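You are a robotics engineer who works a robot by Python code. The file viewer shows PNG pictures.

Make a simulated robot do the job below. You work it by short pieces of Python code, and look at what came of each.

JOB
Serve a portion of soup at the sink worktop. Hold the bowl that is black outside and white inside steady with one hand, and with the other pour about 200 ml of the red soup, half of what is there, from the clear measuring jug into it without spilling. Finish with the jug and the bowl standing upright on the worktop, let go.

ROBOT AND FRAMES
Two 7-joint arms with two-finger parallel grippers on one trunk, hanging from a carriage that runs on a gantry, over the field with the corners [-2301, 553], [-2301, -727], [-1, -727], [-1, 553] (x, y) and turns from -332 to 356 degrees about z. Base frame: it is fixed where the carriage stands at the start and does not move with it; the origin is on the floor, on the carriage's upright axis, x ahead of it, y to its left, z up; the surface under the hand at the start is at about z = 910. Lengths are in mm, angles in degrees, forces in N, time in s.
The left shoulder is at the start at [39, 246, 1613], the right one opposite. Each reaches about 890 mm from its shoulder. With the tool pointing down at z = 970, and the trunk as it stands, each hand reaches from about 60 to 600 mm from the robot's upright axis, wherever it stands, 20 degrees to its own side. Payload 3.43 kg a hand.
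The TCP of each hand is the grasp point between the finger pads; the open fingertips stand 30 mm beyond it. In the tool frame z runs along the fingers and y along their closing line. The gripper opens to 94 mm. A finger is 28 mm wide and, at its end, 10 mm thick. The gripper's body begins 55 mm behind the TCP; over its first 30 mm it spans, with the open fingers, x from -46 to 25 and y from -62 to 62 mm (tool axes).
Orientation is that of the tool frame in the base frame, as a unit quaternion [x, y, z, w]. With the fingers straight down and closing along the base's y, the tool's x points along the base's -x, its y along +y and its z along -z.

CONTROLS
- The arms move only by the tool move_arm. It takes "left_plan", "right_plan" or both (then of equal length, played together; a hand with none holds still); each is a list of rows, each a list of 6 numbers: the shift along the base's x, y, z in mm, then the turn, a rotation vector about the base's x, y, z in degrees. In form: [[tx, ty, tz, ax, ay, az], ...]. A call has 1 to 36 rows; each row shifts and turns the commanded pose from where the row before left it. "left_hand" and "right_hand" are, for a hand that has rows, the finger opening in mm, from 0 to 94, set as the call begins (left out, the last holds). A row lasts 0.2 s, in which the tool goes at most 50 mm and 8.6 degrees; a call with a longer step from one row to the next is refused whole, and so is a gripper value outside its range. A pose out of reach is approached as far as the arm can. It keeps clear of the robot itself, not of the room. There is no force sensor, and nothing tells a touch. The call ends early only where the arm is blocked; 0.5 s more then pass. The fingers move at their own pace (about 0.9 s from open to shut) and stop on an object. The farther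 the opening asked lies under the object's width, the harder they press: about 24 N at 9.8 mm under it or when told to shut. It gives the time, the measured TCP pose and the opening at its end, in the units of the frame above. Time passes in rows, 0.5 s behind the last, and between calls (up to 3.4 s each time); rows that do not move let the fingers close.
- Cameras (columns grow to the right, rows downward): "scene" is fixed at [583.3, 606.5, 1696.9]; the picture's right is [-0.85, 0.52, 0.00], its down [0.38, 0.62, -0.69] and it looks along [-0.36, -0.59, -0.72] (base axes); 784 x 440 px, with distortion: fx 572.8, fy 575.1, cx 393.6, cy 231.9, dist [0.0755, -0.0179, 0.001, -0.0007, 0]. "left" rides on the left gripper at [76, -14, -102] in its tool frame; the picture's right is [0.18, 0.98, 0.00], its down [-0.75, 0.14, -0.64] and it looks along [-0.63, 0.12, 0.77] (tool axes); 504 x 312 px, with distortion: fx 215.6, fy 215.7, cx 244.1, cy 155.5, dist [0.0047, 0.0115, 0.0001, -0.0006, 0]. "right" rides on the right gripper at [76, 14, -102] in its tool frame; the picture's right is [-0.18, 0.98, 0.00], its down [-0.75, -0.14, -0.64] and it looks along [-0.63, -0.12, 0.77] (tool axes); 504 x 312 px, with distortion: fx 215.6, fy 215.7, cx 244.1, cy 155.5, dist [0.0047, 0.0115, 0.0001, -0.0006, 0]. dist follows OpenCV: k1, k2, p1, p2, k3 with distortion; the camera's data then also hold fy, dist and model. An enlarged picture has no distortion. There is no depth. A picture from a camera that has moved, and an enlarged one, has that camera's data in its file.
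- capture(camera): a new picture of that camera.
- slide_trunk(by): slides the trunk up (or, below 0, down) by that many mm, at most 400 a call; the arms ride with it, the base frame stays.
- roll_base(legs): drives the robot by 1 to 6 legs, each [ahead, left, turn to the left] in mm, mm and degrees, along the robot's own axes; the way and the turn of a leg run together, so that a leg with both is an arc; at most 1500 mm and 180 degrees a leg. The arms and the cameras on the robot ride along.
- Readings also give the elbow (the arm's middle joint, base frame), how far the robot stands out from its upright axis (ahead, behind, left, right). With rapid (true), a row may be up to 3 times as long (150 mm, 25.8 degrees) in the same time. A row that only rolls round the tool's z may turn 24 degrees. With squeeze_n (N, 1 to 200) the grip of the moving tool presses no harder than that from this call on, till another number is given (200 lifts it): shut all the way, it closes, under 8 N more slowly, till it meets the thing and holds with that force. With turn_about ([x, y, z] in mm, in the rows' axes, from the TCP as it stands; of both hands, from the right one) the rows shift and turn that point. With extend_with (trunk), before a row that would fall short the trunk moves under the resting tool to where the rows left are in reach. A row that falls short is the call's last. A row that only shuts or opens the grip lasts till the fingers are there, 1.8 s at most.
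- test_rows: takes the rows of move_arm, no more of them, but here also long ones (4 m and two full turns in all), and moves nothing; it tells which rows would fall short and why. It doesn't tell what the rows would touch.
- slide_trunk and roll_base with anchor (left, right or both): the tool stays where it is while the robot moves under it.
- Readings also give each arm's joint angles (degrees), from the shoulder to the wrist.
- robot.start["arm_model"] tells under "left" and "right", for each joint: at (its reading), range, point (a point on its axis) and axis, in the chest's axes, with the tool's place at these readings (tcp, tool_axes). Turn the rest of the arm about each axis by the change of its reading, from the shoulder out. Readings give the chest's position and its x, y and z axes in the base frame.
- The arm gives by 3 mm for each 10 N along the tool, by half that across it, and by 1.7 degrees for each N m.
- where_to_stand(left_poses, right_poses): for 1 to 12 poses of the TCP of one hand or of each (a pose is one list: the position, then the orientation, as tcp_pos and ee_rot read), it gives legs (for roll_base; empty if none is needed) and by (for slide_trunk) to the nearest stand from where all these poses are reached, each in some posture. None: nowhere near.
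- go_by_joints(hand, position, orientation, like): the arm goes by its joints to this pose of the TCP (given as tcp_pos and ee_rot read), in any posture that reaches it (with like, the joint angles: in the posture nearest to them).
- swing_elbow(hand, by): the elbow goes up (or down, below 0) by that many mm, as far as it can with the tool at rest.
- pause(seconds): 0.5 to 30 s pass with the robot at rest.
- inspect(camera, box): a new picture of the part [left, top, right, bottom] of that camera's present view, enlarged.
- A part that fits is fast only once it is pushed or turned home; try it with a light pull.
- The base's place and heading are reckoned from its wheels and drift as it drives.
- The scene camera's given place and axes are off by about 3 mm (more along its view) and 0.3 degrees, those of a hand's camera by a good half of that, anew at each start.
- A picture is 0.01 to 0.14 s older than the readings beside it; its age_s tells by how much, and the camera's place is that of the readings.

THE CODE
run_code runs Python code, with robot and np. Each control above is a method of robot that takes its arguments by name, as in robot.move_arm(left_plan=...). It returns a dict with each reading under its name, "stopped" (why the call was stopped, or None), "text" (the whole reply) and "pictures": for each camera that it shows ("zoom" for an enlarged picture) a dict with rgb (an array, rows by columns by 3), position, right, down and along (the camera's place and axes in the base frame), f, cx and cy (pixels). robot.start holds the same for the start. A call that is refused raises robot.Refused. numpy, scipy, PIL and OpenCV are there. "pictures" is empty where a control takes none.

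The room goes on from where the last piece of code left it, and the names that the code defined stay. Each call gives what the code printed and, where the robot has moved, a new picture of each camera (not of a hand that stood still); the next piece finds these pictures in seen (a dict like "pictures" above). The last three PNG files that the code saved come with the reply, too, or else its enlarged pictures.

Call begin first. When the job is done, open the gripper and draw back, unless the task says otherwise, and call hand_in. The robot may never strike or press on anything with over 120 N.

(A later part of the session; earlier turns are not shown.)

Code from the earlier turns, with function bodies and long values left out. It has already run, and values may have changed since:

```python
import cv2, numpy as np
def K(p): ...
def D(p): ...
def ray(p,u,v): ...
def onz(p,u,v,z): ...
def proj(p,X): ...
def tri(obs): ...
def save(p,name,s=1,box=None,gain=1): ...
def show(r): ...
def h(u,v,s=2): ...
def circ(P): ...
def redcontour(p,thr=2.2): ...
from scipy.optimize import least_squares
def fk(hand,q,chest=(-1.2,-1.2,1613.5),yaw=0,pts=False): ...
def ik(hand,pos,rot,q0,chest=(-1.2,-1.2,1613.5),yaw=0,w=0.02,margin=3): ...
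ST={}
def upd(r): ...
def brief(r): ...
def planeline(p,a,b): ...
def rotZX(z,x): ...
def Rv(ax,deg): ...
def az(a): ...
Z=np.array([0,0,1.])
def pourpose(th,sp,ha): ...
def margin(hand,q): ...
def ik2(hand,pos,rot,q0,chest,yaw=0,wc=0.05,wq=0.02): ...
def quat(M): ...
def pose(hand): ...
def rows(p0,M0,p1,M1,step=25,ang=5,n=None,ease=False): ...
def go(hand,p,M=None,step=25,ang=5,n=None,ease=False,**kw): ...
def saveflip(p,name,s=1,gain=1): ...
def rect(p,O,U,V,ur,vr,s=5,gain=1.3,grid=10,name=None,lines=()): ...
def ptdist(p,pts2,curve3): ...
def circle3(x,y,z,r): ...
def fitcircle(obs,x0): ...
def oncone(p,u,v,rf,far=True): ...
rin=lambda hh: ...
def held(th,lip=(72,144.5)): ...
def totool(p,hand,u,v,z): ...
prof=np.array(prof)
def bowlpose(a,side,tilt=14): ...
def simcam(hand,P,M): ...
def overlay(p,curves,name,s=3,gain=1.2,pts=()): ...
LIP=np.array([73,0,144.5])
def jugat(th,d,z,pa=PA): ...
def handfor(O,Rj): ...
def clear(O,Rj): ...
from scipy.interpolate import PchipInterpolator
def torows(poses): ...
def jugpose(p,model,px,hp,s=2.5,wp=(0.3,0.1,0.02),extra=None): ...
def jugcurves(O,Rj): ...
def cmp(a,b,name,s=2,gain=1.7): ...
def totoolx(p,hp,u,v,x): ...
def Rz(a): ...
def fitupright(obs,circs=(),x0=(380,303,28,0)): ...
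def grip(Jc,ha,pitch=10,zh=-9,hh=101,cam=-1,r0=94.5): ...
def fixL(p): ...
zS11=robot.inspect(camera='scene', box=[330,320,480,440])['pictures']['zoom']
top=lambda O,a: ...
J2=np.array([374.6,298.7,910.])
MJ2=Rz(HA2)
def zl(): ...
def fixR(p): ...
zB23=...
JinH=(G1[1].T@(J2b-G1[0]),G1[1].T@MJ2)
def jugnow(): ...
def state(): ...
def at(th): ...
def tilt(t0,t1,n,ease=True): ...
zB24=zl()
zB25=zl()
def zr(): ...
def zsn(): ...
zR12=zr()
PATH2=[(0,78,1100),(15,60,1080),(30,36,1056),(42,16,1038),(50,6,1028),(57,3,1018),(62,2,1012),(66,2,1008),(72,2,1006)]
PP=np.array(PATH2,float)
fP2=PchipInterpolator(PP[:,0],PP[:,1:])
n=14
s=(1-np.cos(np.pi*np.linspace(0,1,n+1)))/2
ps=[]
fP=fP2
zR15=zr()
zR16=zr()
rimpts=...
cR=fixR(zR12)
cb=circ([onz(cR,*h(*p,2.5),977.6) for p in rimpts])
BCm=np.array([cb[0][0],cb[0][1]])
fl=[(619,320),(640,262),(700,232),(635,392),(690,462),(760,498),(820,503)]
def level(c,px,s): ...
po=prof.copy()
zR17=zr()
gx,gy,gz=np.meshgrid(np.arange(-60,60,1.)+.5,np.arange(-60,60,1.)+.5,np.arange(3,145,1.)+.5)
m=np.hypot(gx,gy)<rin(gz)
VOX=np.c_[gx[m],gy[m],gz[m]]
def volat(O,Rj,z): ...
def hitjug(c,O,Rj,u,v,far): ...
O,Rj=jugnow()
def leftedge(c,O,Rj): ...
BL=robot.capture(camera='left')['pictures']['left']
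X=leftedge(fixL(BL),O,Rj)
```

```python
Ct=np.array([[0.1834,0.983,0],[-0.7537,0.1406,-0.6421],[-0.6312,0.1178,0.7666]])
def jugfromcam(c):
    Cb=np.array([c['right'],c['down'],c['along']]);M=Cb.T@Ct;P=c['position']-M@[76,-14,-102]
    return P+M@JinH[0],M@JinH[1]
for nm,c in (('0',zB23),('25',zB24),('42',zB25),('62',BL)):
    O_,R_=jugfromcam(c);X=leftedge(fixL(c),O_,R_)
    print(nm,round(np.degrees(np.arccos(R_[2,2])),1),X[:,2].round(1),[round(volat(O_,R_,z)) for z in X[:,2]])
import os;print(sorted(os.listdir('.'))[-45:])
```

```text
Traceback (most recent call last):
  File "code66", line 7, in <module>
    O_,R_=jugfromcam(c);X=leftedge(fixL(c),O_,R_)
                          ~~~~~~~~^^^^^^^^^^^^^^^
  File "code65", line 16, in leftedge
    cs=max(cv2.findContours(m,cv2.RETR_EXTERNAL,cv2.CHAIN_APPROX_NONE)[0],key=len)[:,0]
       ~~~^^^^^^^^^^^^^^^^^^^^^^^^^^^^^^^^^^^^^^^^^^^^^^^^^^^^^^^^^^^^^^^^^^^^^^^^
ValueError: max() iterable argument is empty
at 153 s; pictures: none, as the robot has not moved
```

```python
for nm,c in (('25',zB24),('42',zB25),('62',BL)):
    O_,R_=jugfromcam(c);X=leftedge(fixL(c),O_,R_)
    print(nm,round(np.degrees(np.arccos(R_[2,2])),1),X[:,2].round(1),[round(volat(O_,R_,z)) for z in X[:,2]])
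import os;print(sorted(os.listdir('.'))[-45:])
zR18=zr();save(zR18,'a.png',2.2,gain=1.3)
print('62c',level(cR,[(420,245),(445,172),(525,127),(437,335),(483,412),(575,494),(690,535)],2.2))
```

```text
25 24.8 [1010.5 1010.5 1010.3 1010.3 1010.4 1010.4 1010.3 1010.5 1009.4 1009.5
 1006.5] [393, 393, 392, 391, 392, 392, 392, 394, 383, 384, 357]
42 41.9 [1012.8 1012.9 1012.9 1013.1 1013.2 1013.1 1013.1 1013.2 1013.1 1013.2
 1013.3] [403, 404, 403, 405, 406, 405, 406, 407, 406, 406, 408]
62 61.8 [1015.7 1015.7 1015.5 1015.7 1015.9 1015.9 1016.  1016.  1016.1 1016.2
 1016.1] [236, 234, 233, 235, 237, 237, 239, 238, 239, 241, 240]
['.link', '.mark', '.new', '.shown', 'a.png', 'b.png', 'c.png', 'now.json', 'pics', 'printed.txt']
62c (array([27.5, 54.8]), np.float64(0.21))
at 156 s; pictures: a.png
```

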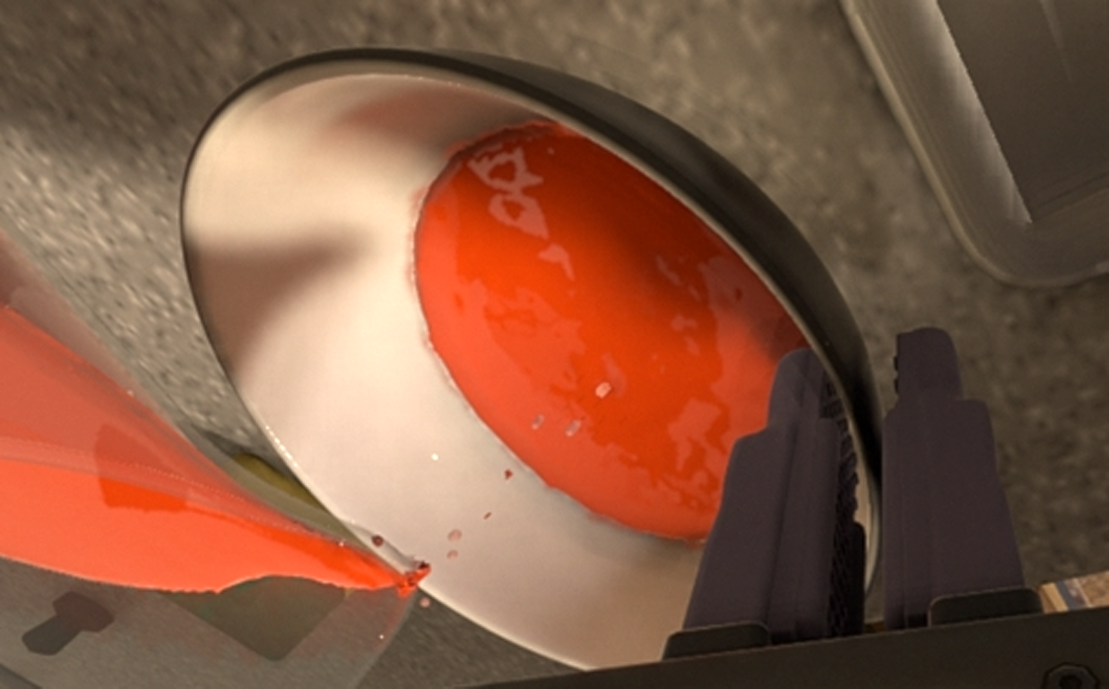

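```python
def jugvol():
    c=robot.capture(camera='left')['pictures']['left'];O_,R_=jugfromcam(c);X=leftedge(fixL(c),O_,R_)
    return np.nanmedian([volat(O_,R_,z) for z in X[:,2] if np.isfinite(z)])
v=jugvol();print('start',v)
r=tilt(62,64,4)
for i in range(10):
    v=jugvol();print(i,ST['time_s'],round(v))
    if v<=209: break
    r=upd(robot.pause(seconds=0.7))
zR19=zr();save(zR19,'a.png',2.2,gain=1.3)
r=tilt(64,52,9)
r=upd(robot.pause(seconds=3))
zR20=zr();save(zR20,'b.png',2.2,gain=1.3);print('at 52',jugvol())
```

```text
start 234.525
stopped None t 161.4 q [8.2, 17.8, -22.8, 105.3, -19.0, -13.9, -38.2] elbow [-110.2, 565.6, 1099.4] right [225.8, 129.9, 985.4] chest [-227.7, 229.5, 1418.6]
tilt 63.6 roll 0.2 heading 42.2 lip [ 254.   204.2 1009.7] from bowl centre along/side 1.6 0.4 {'rim': 14, 'top': 56, 'rhand': 43, 'rcam': 80} open 13.9 11.6
0 161.4 228
1 162.5 219
2 163.7 219
3 164.8 217
4 165.9 214
5 167.1 214
6 168.2 211
7 169.4 211
8 170.5 211
9 171.7 209
stopped None t 174.8 q [10.6, 17.5, -19.2, 100.6, -25.1, -12.1, -25.9] elbow [-94.9, 568.3, 1103.4] right [225.8, 129.9, 985.5] chest [-227.7, 229.6, 1418.6]
tilt 52.0 roll 0.1 heading 42.0 lip [ 256.7  208.1 1024.8] from bowl centre along/side 6.3 1.5 {'rim': 13, 'top': 44, 'rhand': 46, 'rcam': 88} open 13.9 11.6
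at 52 209.57549999999998
at 178 s; pictures: scene, left, a.png, b.png
```

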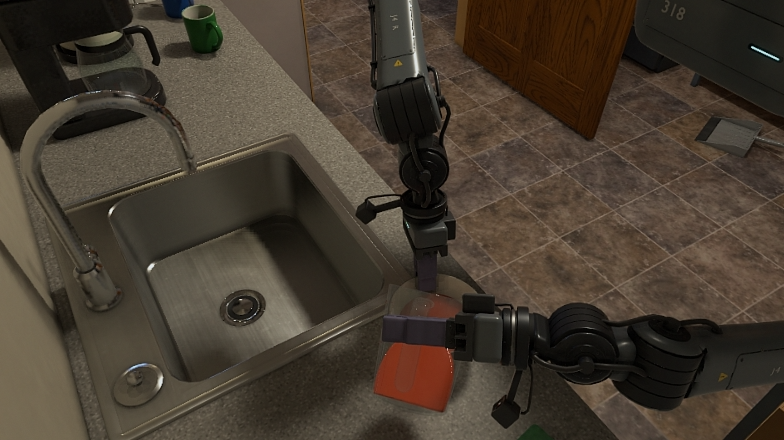

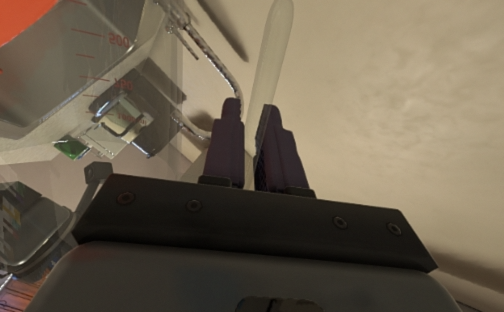

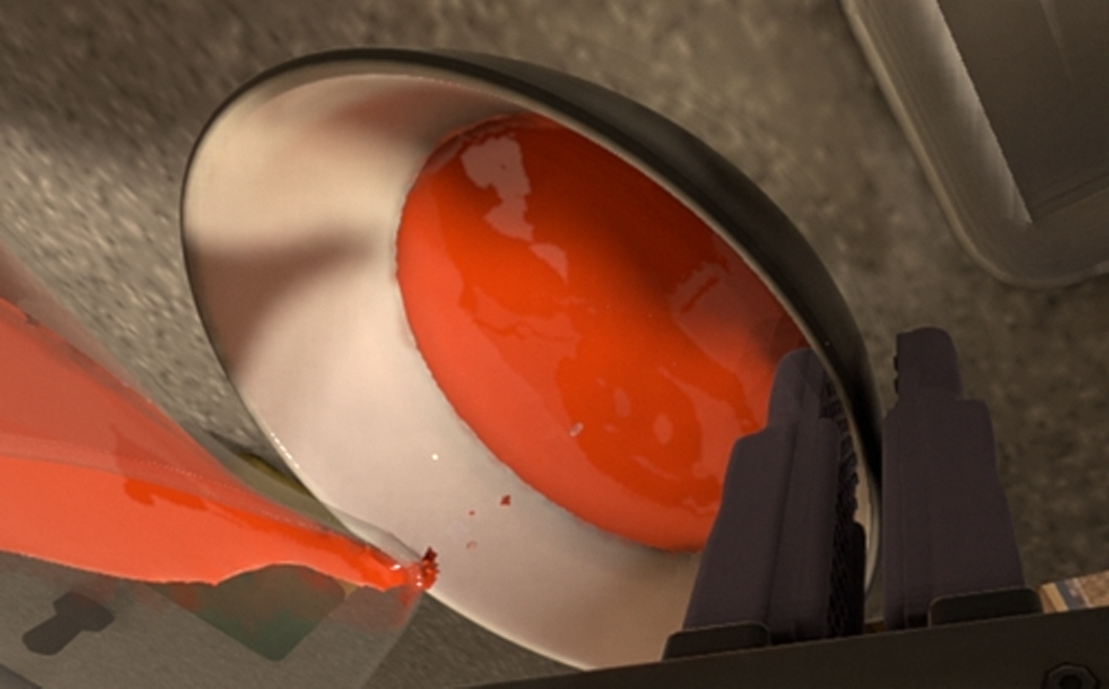

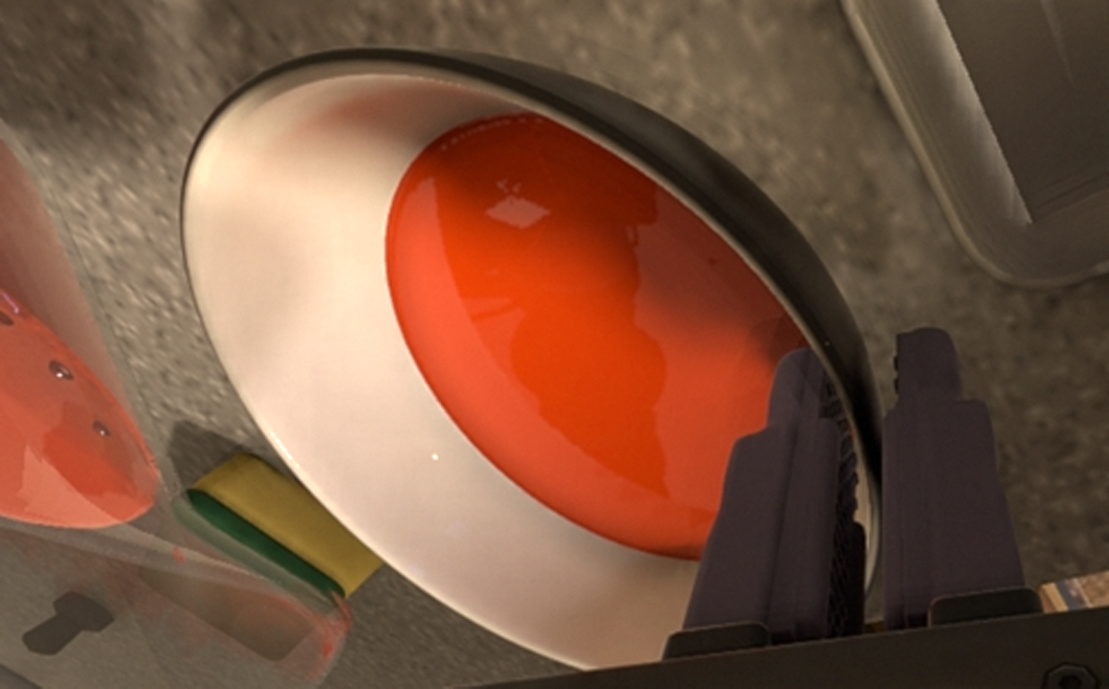

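```python
print('bowl',level(cR,[(385,245),(410,165),(500,118),(405,340),(460,425),(560,512),(690,560)],2.2))
r=tilt(52,42,10)
r=upd(robot.pause(seconds=1));print('at 42',jugvol())
r=tilt(42,0,30)
r=upd(robot.pause(seconds=3))
zB26=robot.inspect(camera='left', box=[0,0,220,137])['pictures']['zoom'];save(zB26,'a.png',2.2,gain=1.6)
zR21=robot.inspect(camera='right', box=[0,0,260,161])['pictures']['zoom'];save(zR21,'b.png',2.5,gain=1.3)
zS20=robot.inspect(camera='scene', box=[330,260,520,440])['pictures']['zoom'];save(zS20,'c.png',1.8,gain=1.8)
```

```text
bowl (array([34.2, 58.2]), np.float64(0.85))
stopped None t 180.4 q [12.9, 16.5, -15.6, 94.7, -30.7, -9.1, -17.3] elbow [-83.1, 563.6, 1107.3] right [225.8, 129.9, 985.5] chest [-228.1, 228.8, 1420.5]
tilt 42.3 roll 0.2 heading 42.0 lip [ 264.6  213.2 1036.5] from bowl centre along/side 15.6 -0.0 {'rim': 14, 'top': 35, 'rhand': 53, 'rcam': 96} open 13.9 11.6
at 42 224.476
stopped None t 187.4 q [25.3, 14.2, -7.5, 65.8, -48.1, 2.0, 12.2] elbow [-16.2, 553.5, 1134.0] right [225.8, 129.9, 985.5] chest [-228.1, 228.8, 1420.5]
tilt 0.6 roll -0.4 heading 42.1 lip [ 309.6  255.7 1098.6] from bowl centre along/side 77.5 1.5 {'rim': 25, 'top': 44, 'rhand': 118, 'rcam': 153} open 13.9 11.6
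at 190 s; pictures: scene, left, a.png, b.png, c.png
```

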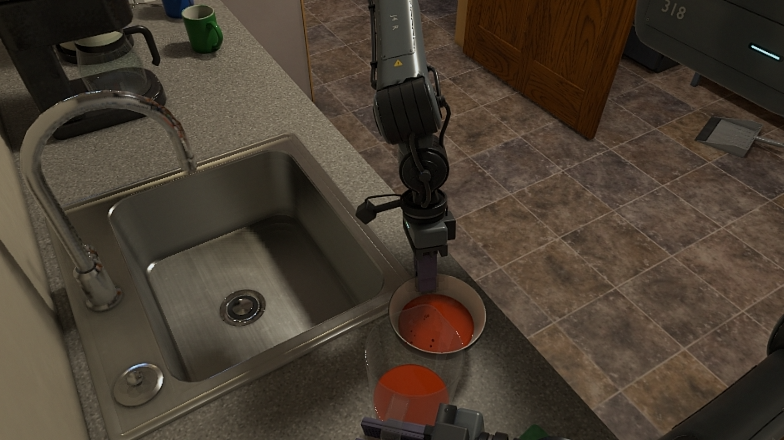

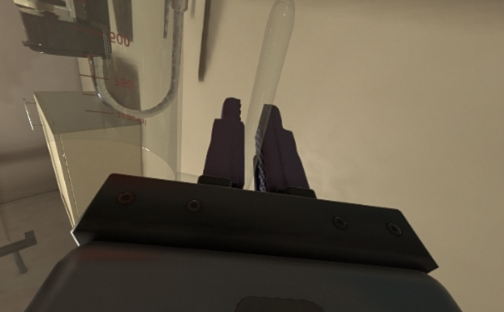

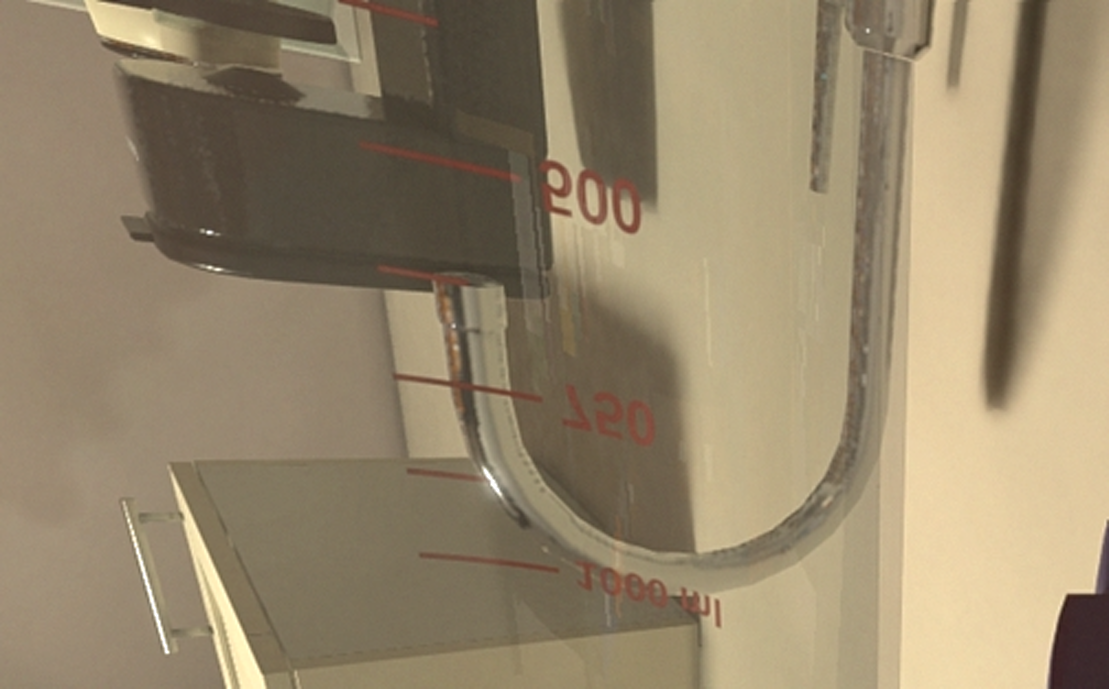

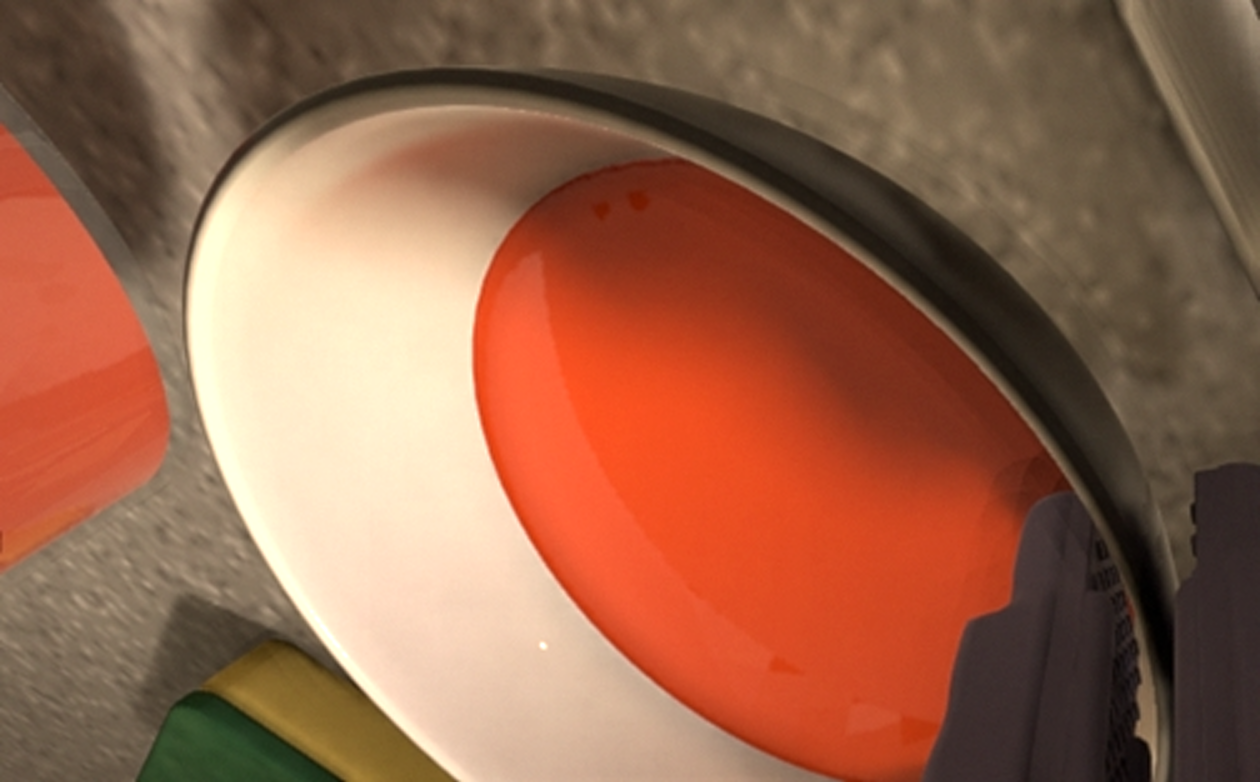

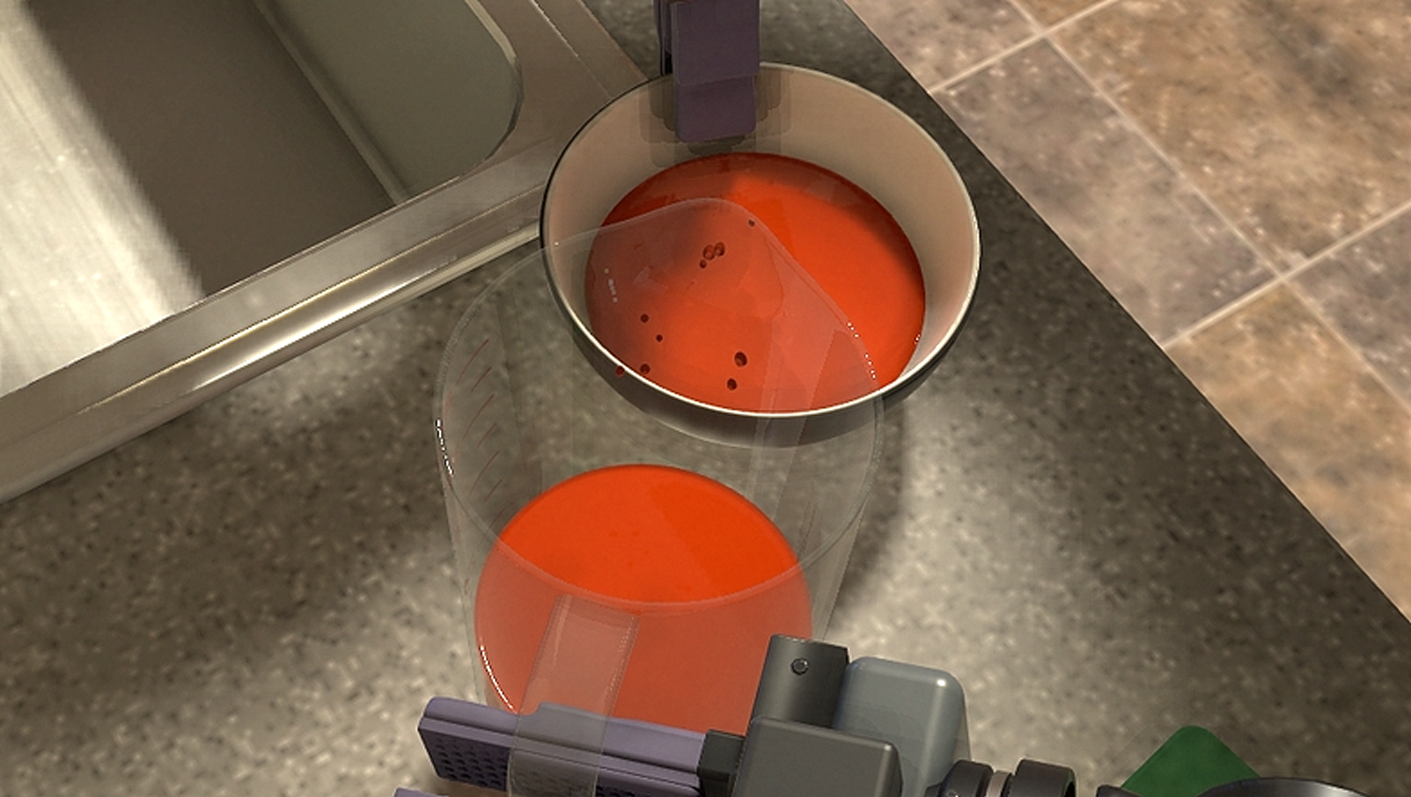

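```python
zS21=robot.inspect(camera='scene', box=[355,330,470,425])['pictures']['zoom'];save(zS21,'a.png',2,gain=2.2)
zS22=robot.inspect(camera='scene', box=[360,335,410,410])['pictures']['zoom'];save(zS22,'b.png',2,gain=2.8)
```

```text
at 190 s; pictures: a.png, b.png
```

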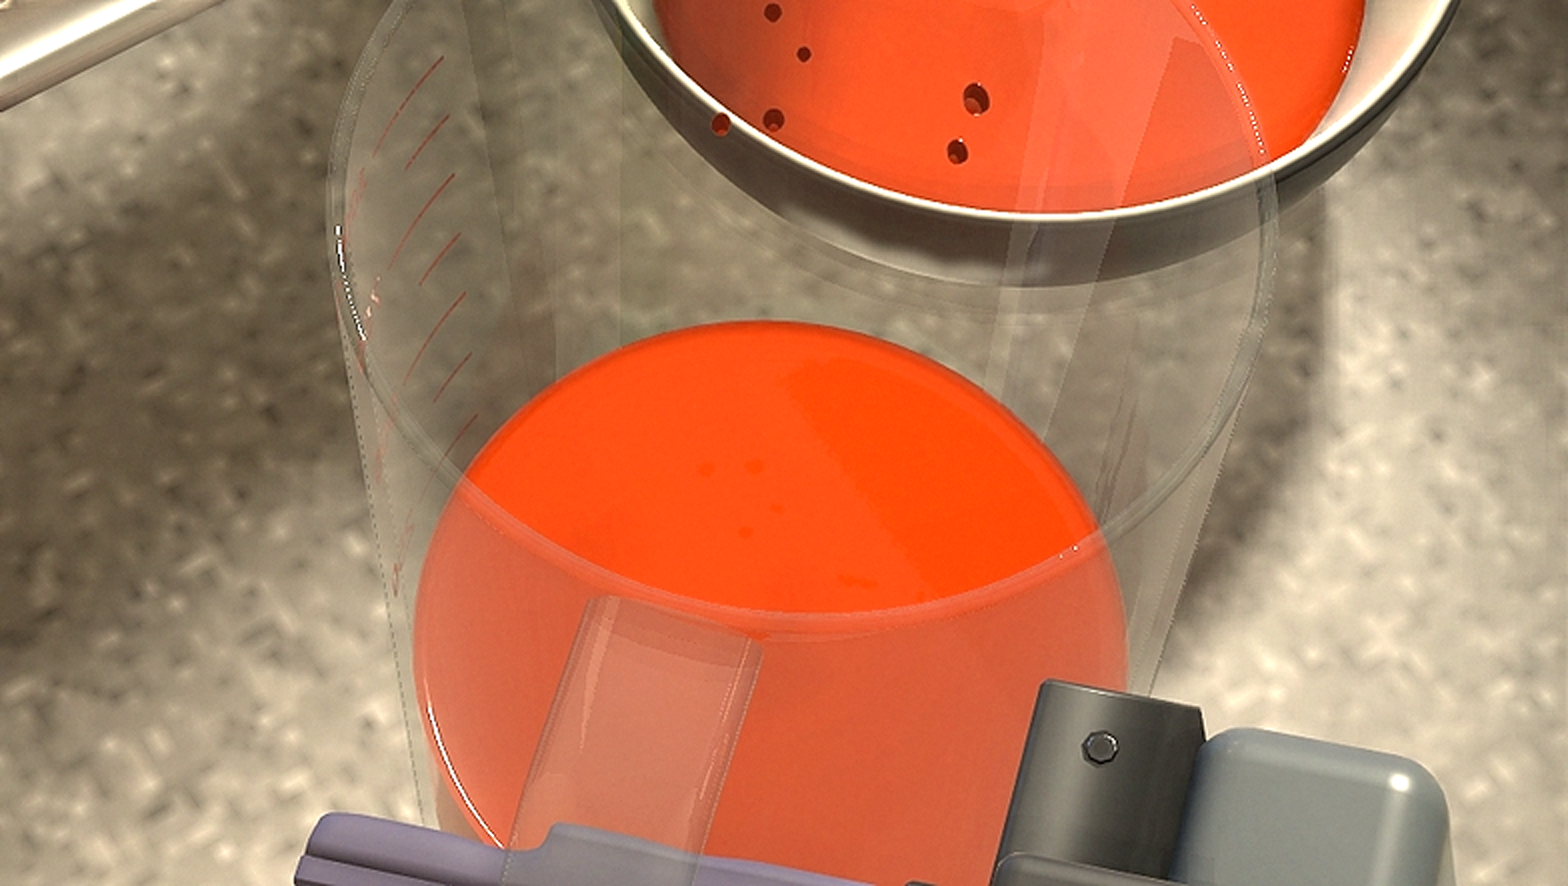

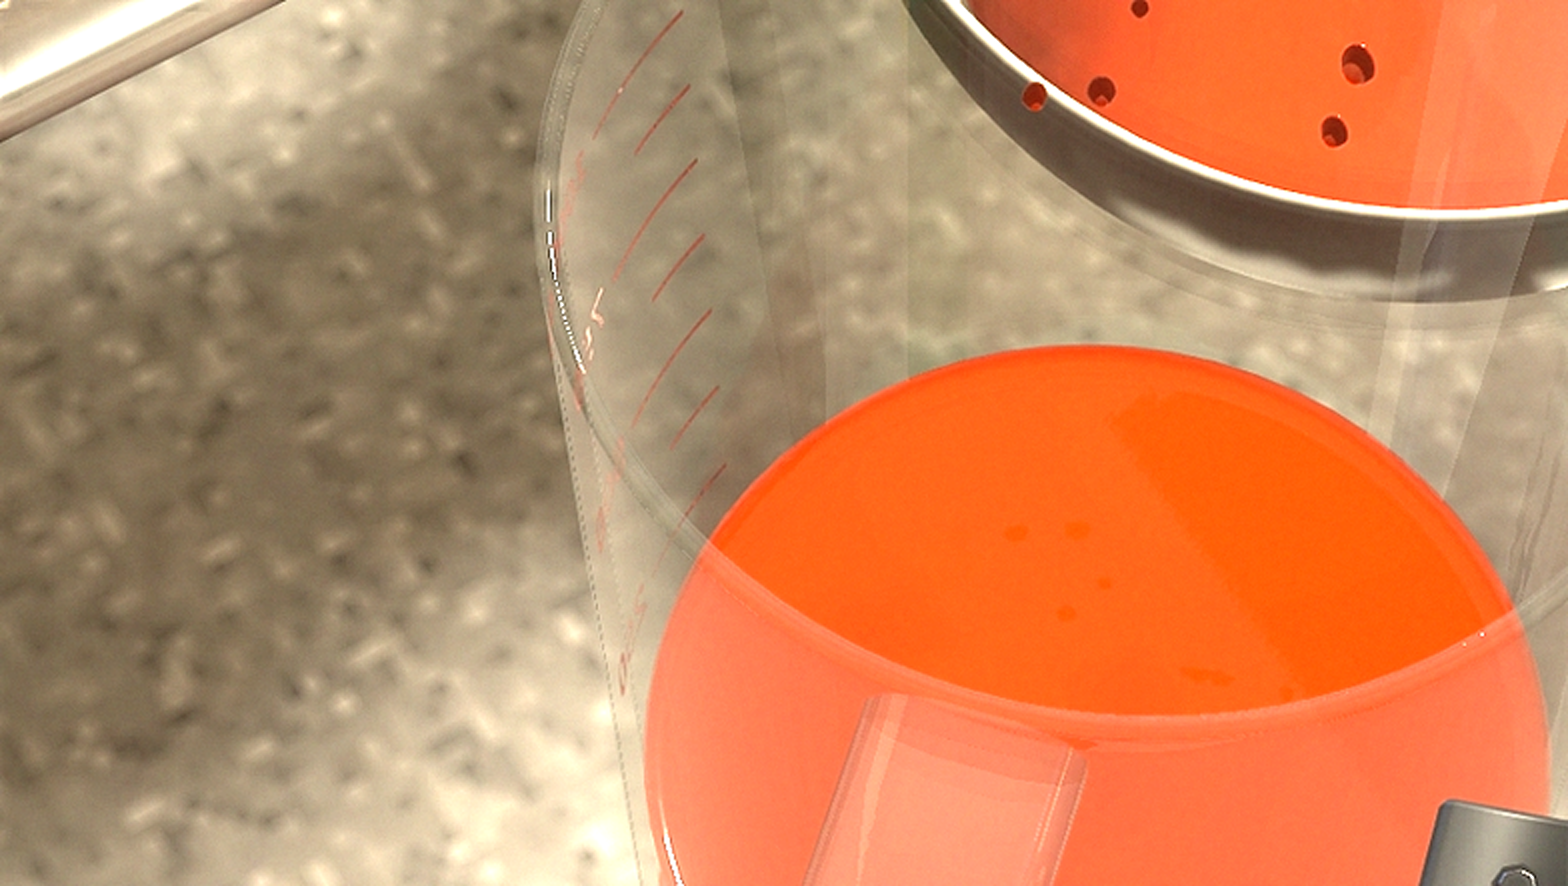

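```python
def volh(hh): 
    x=np.linspace(3,hh,200);return np.trapezoid(np.pi*rin(x)**2,x)/1000 if hasattr(np,'trapezoid') else np.trapz(np.pi*rin(x)**2,x)/1000
from scipy.optimize import brentq
hv=lambda v:brentq(lambda x:volh(x)-v,4,150)
print({v:round(hv(v),1) for v in (200,250,375,400,500,750,1000)})
def scenefit(c,marks,soup,O0,Rj,s=2):
    vs=[1000,875,750,625,500,375,250][:len(marks)];H=np.array([hv(v) for v in vs])
    mp=np.array([h(u,v,s) for u,v in marks]);sp=np.array([h(u,v,s) for u,v in soup])
    def f(x):
        O=O0+[x[0],x[1],0];a=np.radians(x[2]);rr=rin(H)+2.2
        Mk=np.c_[rr*np.cos(a),rr*np.sin(a),H];cz=O+Rj@[0,0,x[3]]
        return np.r_[(proj(c,O+Mk@Rj.T)-mp).ravel(),ptdist(c,sp,circle3(cz[0],cz[1],cz[2],rin(x[3])+x[4]))]
    so=least_squares(f,[3,0,70,40,0.01],diff_step=1e-4);print(so.x.round(2),'rms',np.std(so.fun).round(2),'vol',round(volh(so.x[3])));return so.x
scenefit(zS11,[(538,233),(543,276),(548,318),(553,361),(557,404),(562,447)],[(483,630),(510,528),(580,445),(670,394),(765,378),(870,395),(960,450),(1025,535),(1050,630)],J2,MJ2)
def autosoup(c,s=2):
    im=c['rgb'].astype(float);m=((im[...,0]>1.7*im[...,1])&(im[...,0]>80)).astype(np.uint8)
    m=cv2.morphologyEx(m,cv2.MORPH_OPEN,np.ones((5,5),np.uint8))
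    return max(cv2.findContours(m,cv2.RETR_EXTERNAL,cv2.CHAIN_APPROX_NONE)[0],key=cv2.contourArea)[:,0]
O,Rj=jugnow()
mk21=[(443,57),(448,116),(454,174),(459,234),(465,293),(471,353),(477,414)]
scenefit(zS21,mk21,[(415,640),(440,520),(520,410),(640,340),(770,320),(900,345),(1020,420),(1100,530),(1128,640)],O,Rj)
for c,mk,O_,R_,ymax in ((zS11,[(538,233),(543,276),(548,318),(553,361),(557,404),(562,447)],J2,MJ2,280),(zS21,mk21,O,Rj,240)):
    cs=autosoup(c);cs=cs[cs[:,1]<ymax][::12];ext=[(483,630),(1050,630)] if c is zS11 else [(415,640),(1128,640)]
    scenefit(c,mk,[((u+.5)*2-.5,(v+.2)*2-.5) for u,v in cs]+ext*3,O_,R_)
lv=level(fixR(zR21),[(473,355),(495,255),(570,183),(660,159),(490,460),(545,570),(650,680),(800,772)],2.5);print('bowl',lv)
hp=[10.4,12.9,21.3,26.3,27.5,lv[0][0]];rp=[33.7,37.1,47.2,53.7,54.8,lv[0][1]]
x=np.linspace(10.4,hp[-1],200);print('bowl volume above the floor ring',np.sum(np.pi*np.interp(x,hp,rp)**2)*(x[1]-x[0])/1000)
```

```text
{200: 29.9, 250: 36.3, 375: 51.9, 400: 54.9, 500: 66.8, 750: 95.1, 1000: 121.4}
[ 1.53 -4.9  68.9  52.33  0.76] rms 0.49 vol 379
[ 3.16 -4.54 68.74 30.04  0.96] rms 0.9 vol 201
[ 2.04 -4.78 68.36 52.67  0.84] rms 0.38 vol 381
[ 3.26 -4.5  68.63 29.63  1.07] rms 0.69 vol 198
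bowl (array([34.7, 58.5]), np.float64(0.65))
bowl volume above the floor ring 181.57983973143092
at 190 s; pictures: none, as the robot has not moved
```

```python
r=tilt(0,45,30)
r=tilt(45,61,16)
r=upd(robot.pause(seconds=0.8));print('at 61',round(jugvol()))
r=tilt(61,65.2,7)
for i in range(10):
    v=jugvol();print(i,ST['time_s'],round(v))
    if i==1: zR22=zr();save(zR22,'a.png',2.2,gain=1.3)
    if v<=192 and i>=1: break
    r=upd(robot.pause(seconds=0.7))
state()
r=tilt(65.2,52,10)
r=upd(robot.pause(seconds=3))
print('at 52',jugvol())
zR23=robot.inspect(camera='right', box=[0,0,290,200])['pictures']['zoom'];save(zR23,'b.png',2.2,gain=1.3)
```

```text
stopped None t 196.5 q [11.9, 16.5, -16.2, 96.6, -29.1, -10.2, -19.6] elbow [-89.7, 563.7, 1104.1] right [225.9, 129.9, 985.5] chest [-228.1, 228.8, 1420.1]
tilt 44.5 roll 0.2 heading 42.3 lip [ 261.4  210.8 1034.5] from bowl centre along/side 11.6 0.3 {'rim': 13, 'top': 38, 'rhand': 49, 'rcam': 93} open 13.9 11.6
stopped None t 200.0 q [8.5, 17.4, -21.5, 104.3, -20.9, -13.7, -35.5] elbow [-107.8, 562.7, 1101.5] right [225.9, 129.9, 985.5] chest [-228.1, 228.8, 1420.1]
tilt 60.9 roll -0.0 heading 42.2 lip [ 254.9  206.3 1014.2] from bowl centre along/side 3.8 1.3 {'rim': 15, 'top': 54, 'rhand': 44, 'rcam': 83} open 13.9 11.6
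at 61 211
stopped None t 202.7 q [7.8, 17.7, -22.8, 105.8, -18.8, -14.2, -39.9] elbow [-112.9, 566.4, 1100.2] right [225.9, 129.9, 985.5] chest [-228.1, 228.9, 1420.1]
tilt 65.0 roll -0.1 heading 42.3 lip [ 254.7  207.2 1008. ] from bowl centre along/side 4.2 2.2 {'rim': 15, 'top': 58, 'rhand': 45, 'rcam': 82} open 13.9 11.6
0 202.7 203
1 203.8 196
2 205.7 190
tilt 65.0 roll -0.1 heading 42.3 lip [ 254.7  207.1 1008. ] from bowl centre along/side 4.1 2.1 {'rim': 15, 'top': 58, 'rhand': 45, 'rcam': 82} open 13.9 11.6
stopped None t 208.5 q [10.3, 17.3, -18.8, 100.5, -25.4, -11.8, -26.2] elbow [-98.2, 566.2, 1102.5] right [225.9, 129.9, 985.5] chest [-228.1, 228.9, 1420.1]
tilt 52.1 roll 0.1 heading 42.1 lip [ 255.7  208.3 1023. ] from bowl centre along/side 5.7 2.2 {'rim': 11, 'top': 43, 'rhand': 46, 'rcam': 88} open 13.9 11.6
at 52 193.463
at 212 s; pictures: scene, left, a.png, b.png
```

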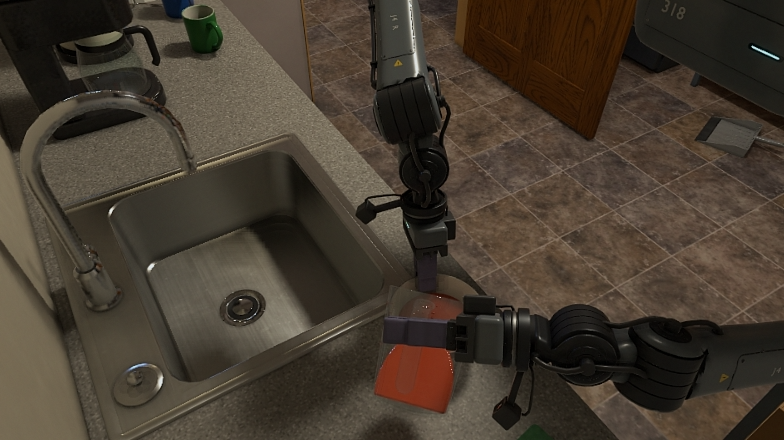

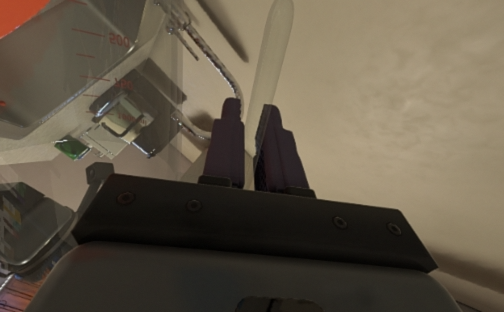

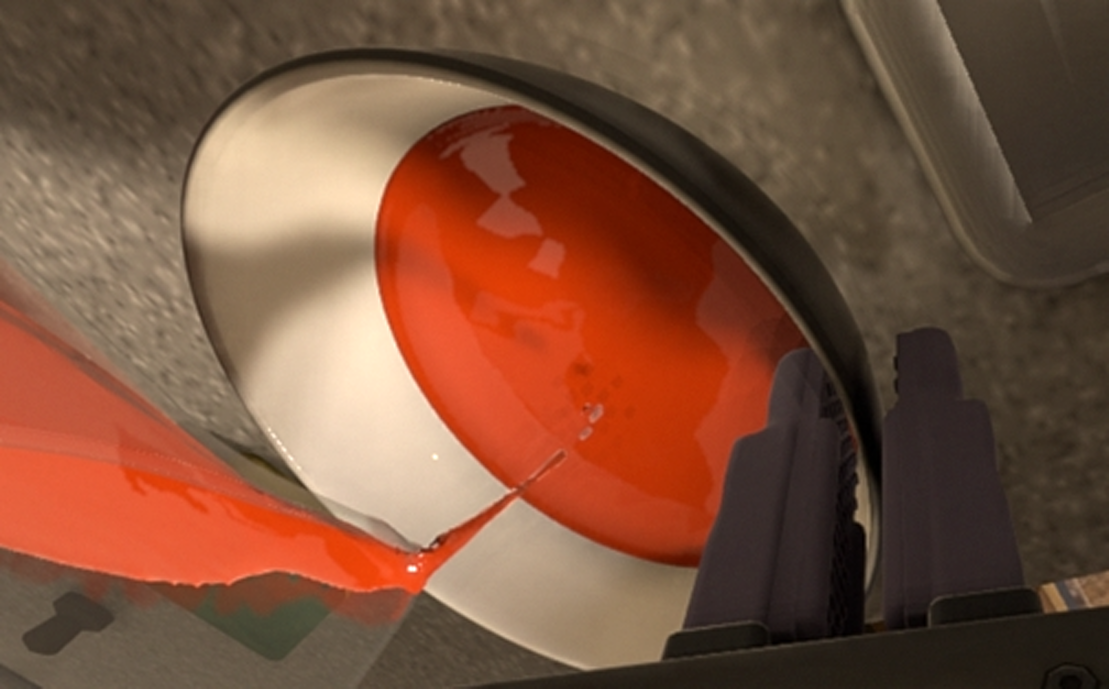

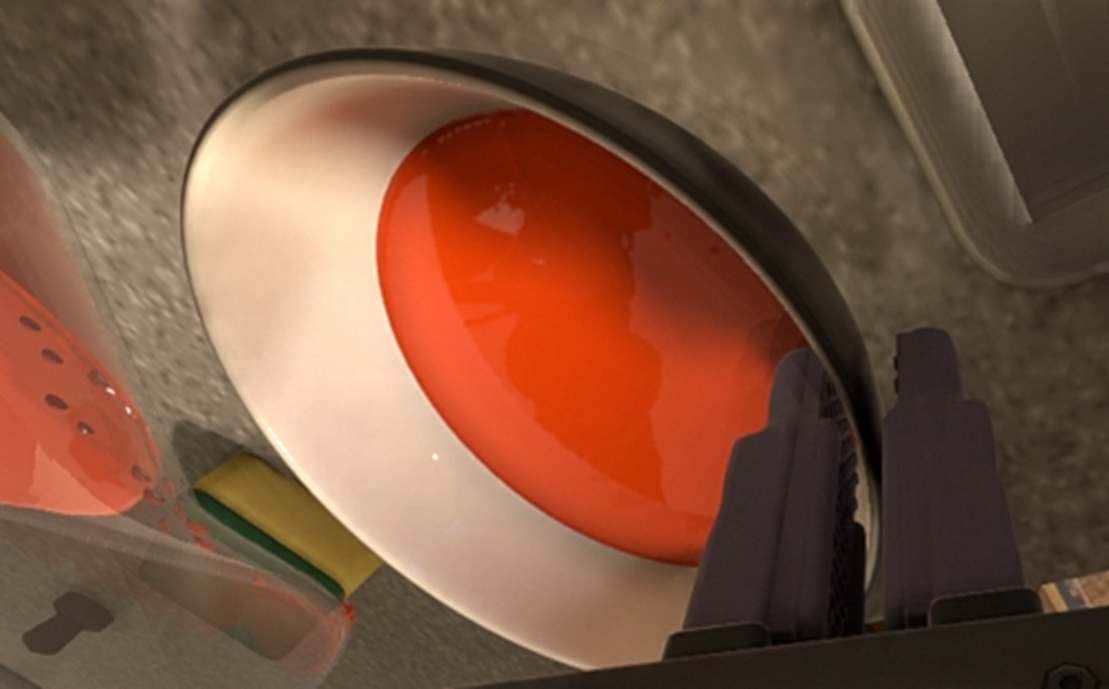

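```python
r=tilt(52,42,10)
r=upd(robot.pause(seconds=1))
r=tilt(42,0,30)
r=upd(robot.pause(seconds=3))
zS23=robot.inspect(camera='scene', box=[355,330,470,425])['pictures']['zoom'];save(zS23,'a.png',2,gain=2.2)
zR24=robot.inspect(camera='right', box=[0,0,260,161])['pictures']['zoom'];save(zR24,'b.png',2.5,gain=1.3)
def bowlvol(c):
    cs=autosoup({'rgb':np.where((np.arange(c['rgb'].shape[1])>120)[None,:,None],c['rgb'],0)})
    cs=cs[(cs[:,0]<300)&(cs[:,1]<305)&((cs[:,1]>130)|(cs[:,0]<245))][::8]
    lv=level(fixR(c),[(u-.2,v) for u,v in cs],1)
    hp=[10.4,12.9,21.3,26.3,27.5,lv[0][0]];rp=[33.7,37.1,47.2,53.7,54.8,lv[0][1]]
    x=np.linspace(10.4,hp[-1],400);print('bowl',lv,round(np.sum(np.pi*np.interp(x,hp,rp)**2)*(x[1]-x[0])/1000))
bowlvol(zR21);bowlvol(zR24)
```

```text
stopped None t 214.5 q [13.2, 17.0, -15.9, 94.5, -30.6, -9.0, -16.7] elbow [-82.2, 565.7, 1108.2] right [225.9, 129.9, 985.5] chest [-228.1, 228.8, 1420.1]
tilt 42.1 roll 0.2 heading 41.9 lip [ 264.5  215.4 1037.4] from bowl centre along/side 17.0 1.7 {'rim': 15, 'top': 36, 'rhand': 54, 'rcam': 98} open 13.9 11.6
stopped None t 221.9 q [25.6, 14.7, -8.1, 65.1, -48.1, 3.0, 12.4] elbow [-18.7, 558.7, 1135.2] right [225.9, 129.9, 985.5] chest [-228.1, 228.9, 1420.1]
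tilt 0.6 roll 0.0 heading 42.0 lip [ 310.   257.4 1097.5] from bowl centre along/side 78.8 2.4 {'rim': 26, 'top': 43, 'rhand': 119, 'rcam': 155} open 13.9 11.6
bowl (array([35.3, 57.4]), np.float64(1.49)) 186
bowl (array([37.1, 58.3]), np.float64(1.84)) 205
at 225 s; pictures: scene, left, a.png, b.png
```

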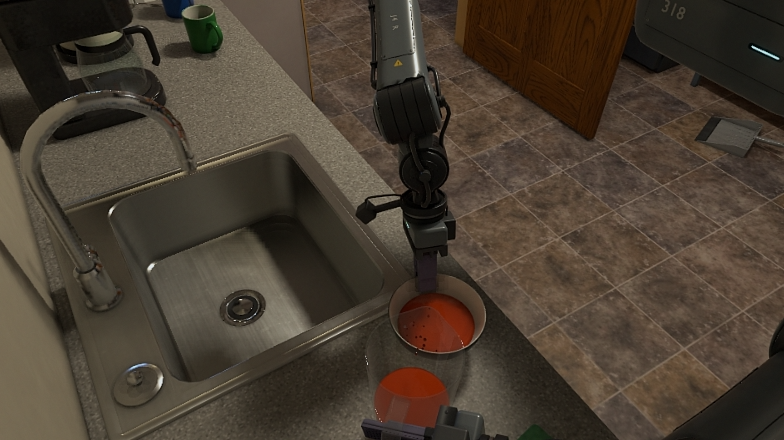

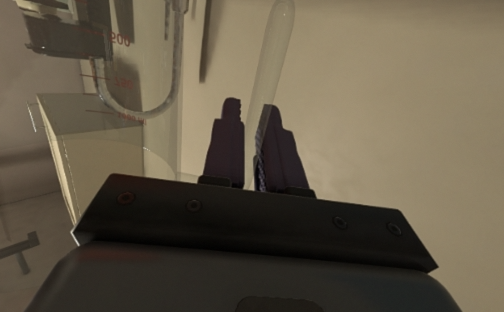

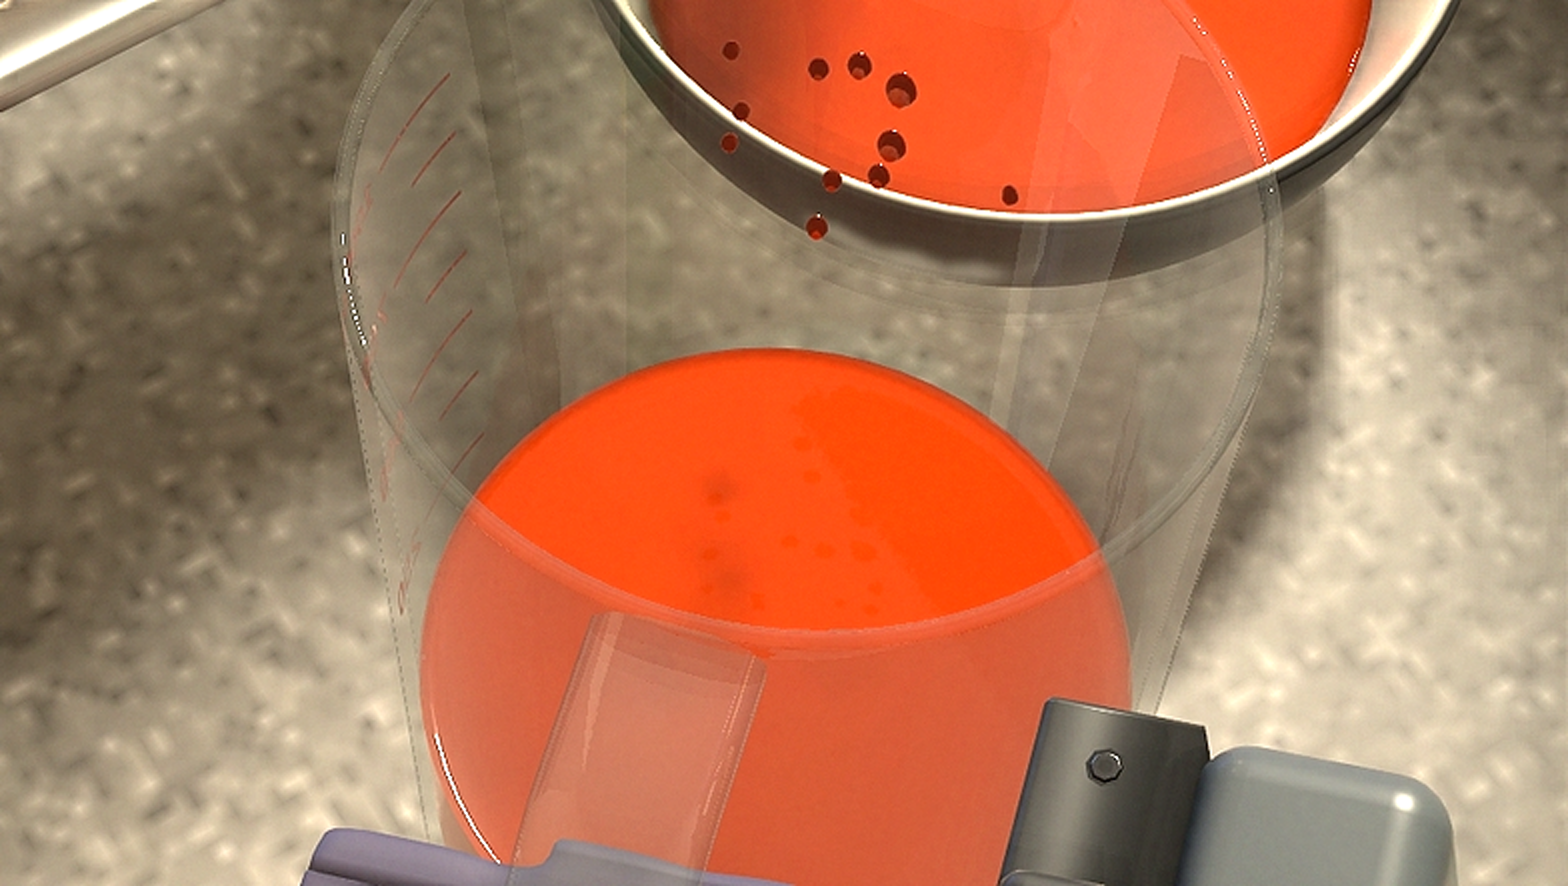

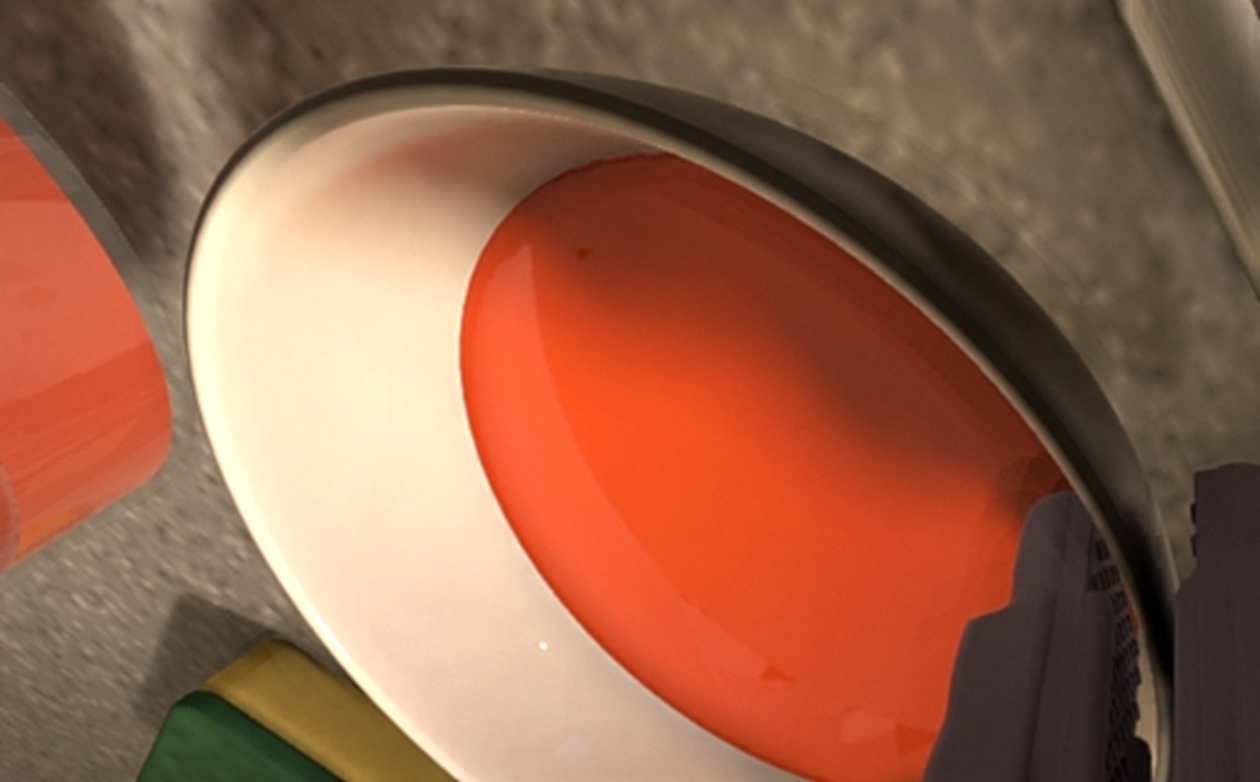

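```python
O,Rj=jugnow()
cs=autosoup(zS23);cs=cs[cs[:,1]<250][::12]
scenefit(zS23,[(449,73),(455,132),(460,192),(466,251),(472,311),(478,372),(484,433)],[((u+.5)*2-.5,(v+.2)*2-.5) for u,v in cs]+[(421,665),(1132,665)]*3,O,Rj)
JF=np.array([439,254,910.]);HF=90
Pf,Mf=handfor(JF,Rz(HF));print(Pf,Pf+Mf@[76,-14,-102])
p0,M0=pose('left')
print(robot.test_rows(left_plan=torows([(p0,M0),(Pf+Z*45,Mf),(Pf,Mf),(Pf-Mf[:,2]*60,Mf),(Pf-Mf[:,2]*70+Z*120,Mf)]))['text'])
r=go('left',Pf+Z*45,Mf,n=28,ease=True)
r=go('left',Pf+Z*6,Mf,n=14,ease=True);state()
zB27=zl()
```

```text
[ 3.23 -3.81 68.49 27.48  1.1 ] rms 0.73 vol 181
[ 448.22965594  348.67200349 1011.        ] [334.85878082 333.12355799 953.71745017]
every row is in reach
left at [ 447.7  349.3 1057.4] err [-0.5  0.6  1.4] [-0.4 -0.  -0.1] open 13.9 q [11.0, -8.9, -11.5, 81.2, 13.6, -12.0, -4.8] elbow [-92.8, 416.4, 1096.2] stopped None t 230.9
left at [ 448.9  348.9 1016.4] err [ 0.7  0.2 -0.6] [-0.2  0.3  0.6] open 13.9 q [11.6, -9.1, -11.1, 74.0, 13.7, -5.7, -3.6] elbow [-88.8, 418.3, 1101.1] stopped None t 233.8
tilt -0.2 roll -0.3 heading 90.6 lip [ 441.7  181.3 1060.6] from bowl centre along/side 125.8 -142.2 {'rim': 65, 'top': 5, 'rhand': 145, 'rcam': 143} open 13.9 11.6
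at 234 s; pictures: scene, left, 272_zoom.png
```

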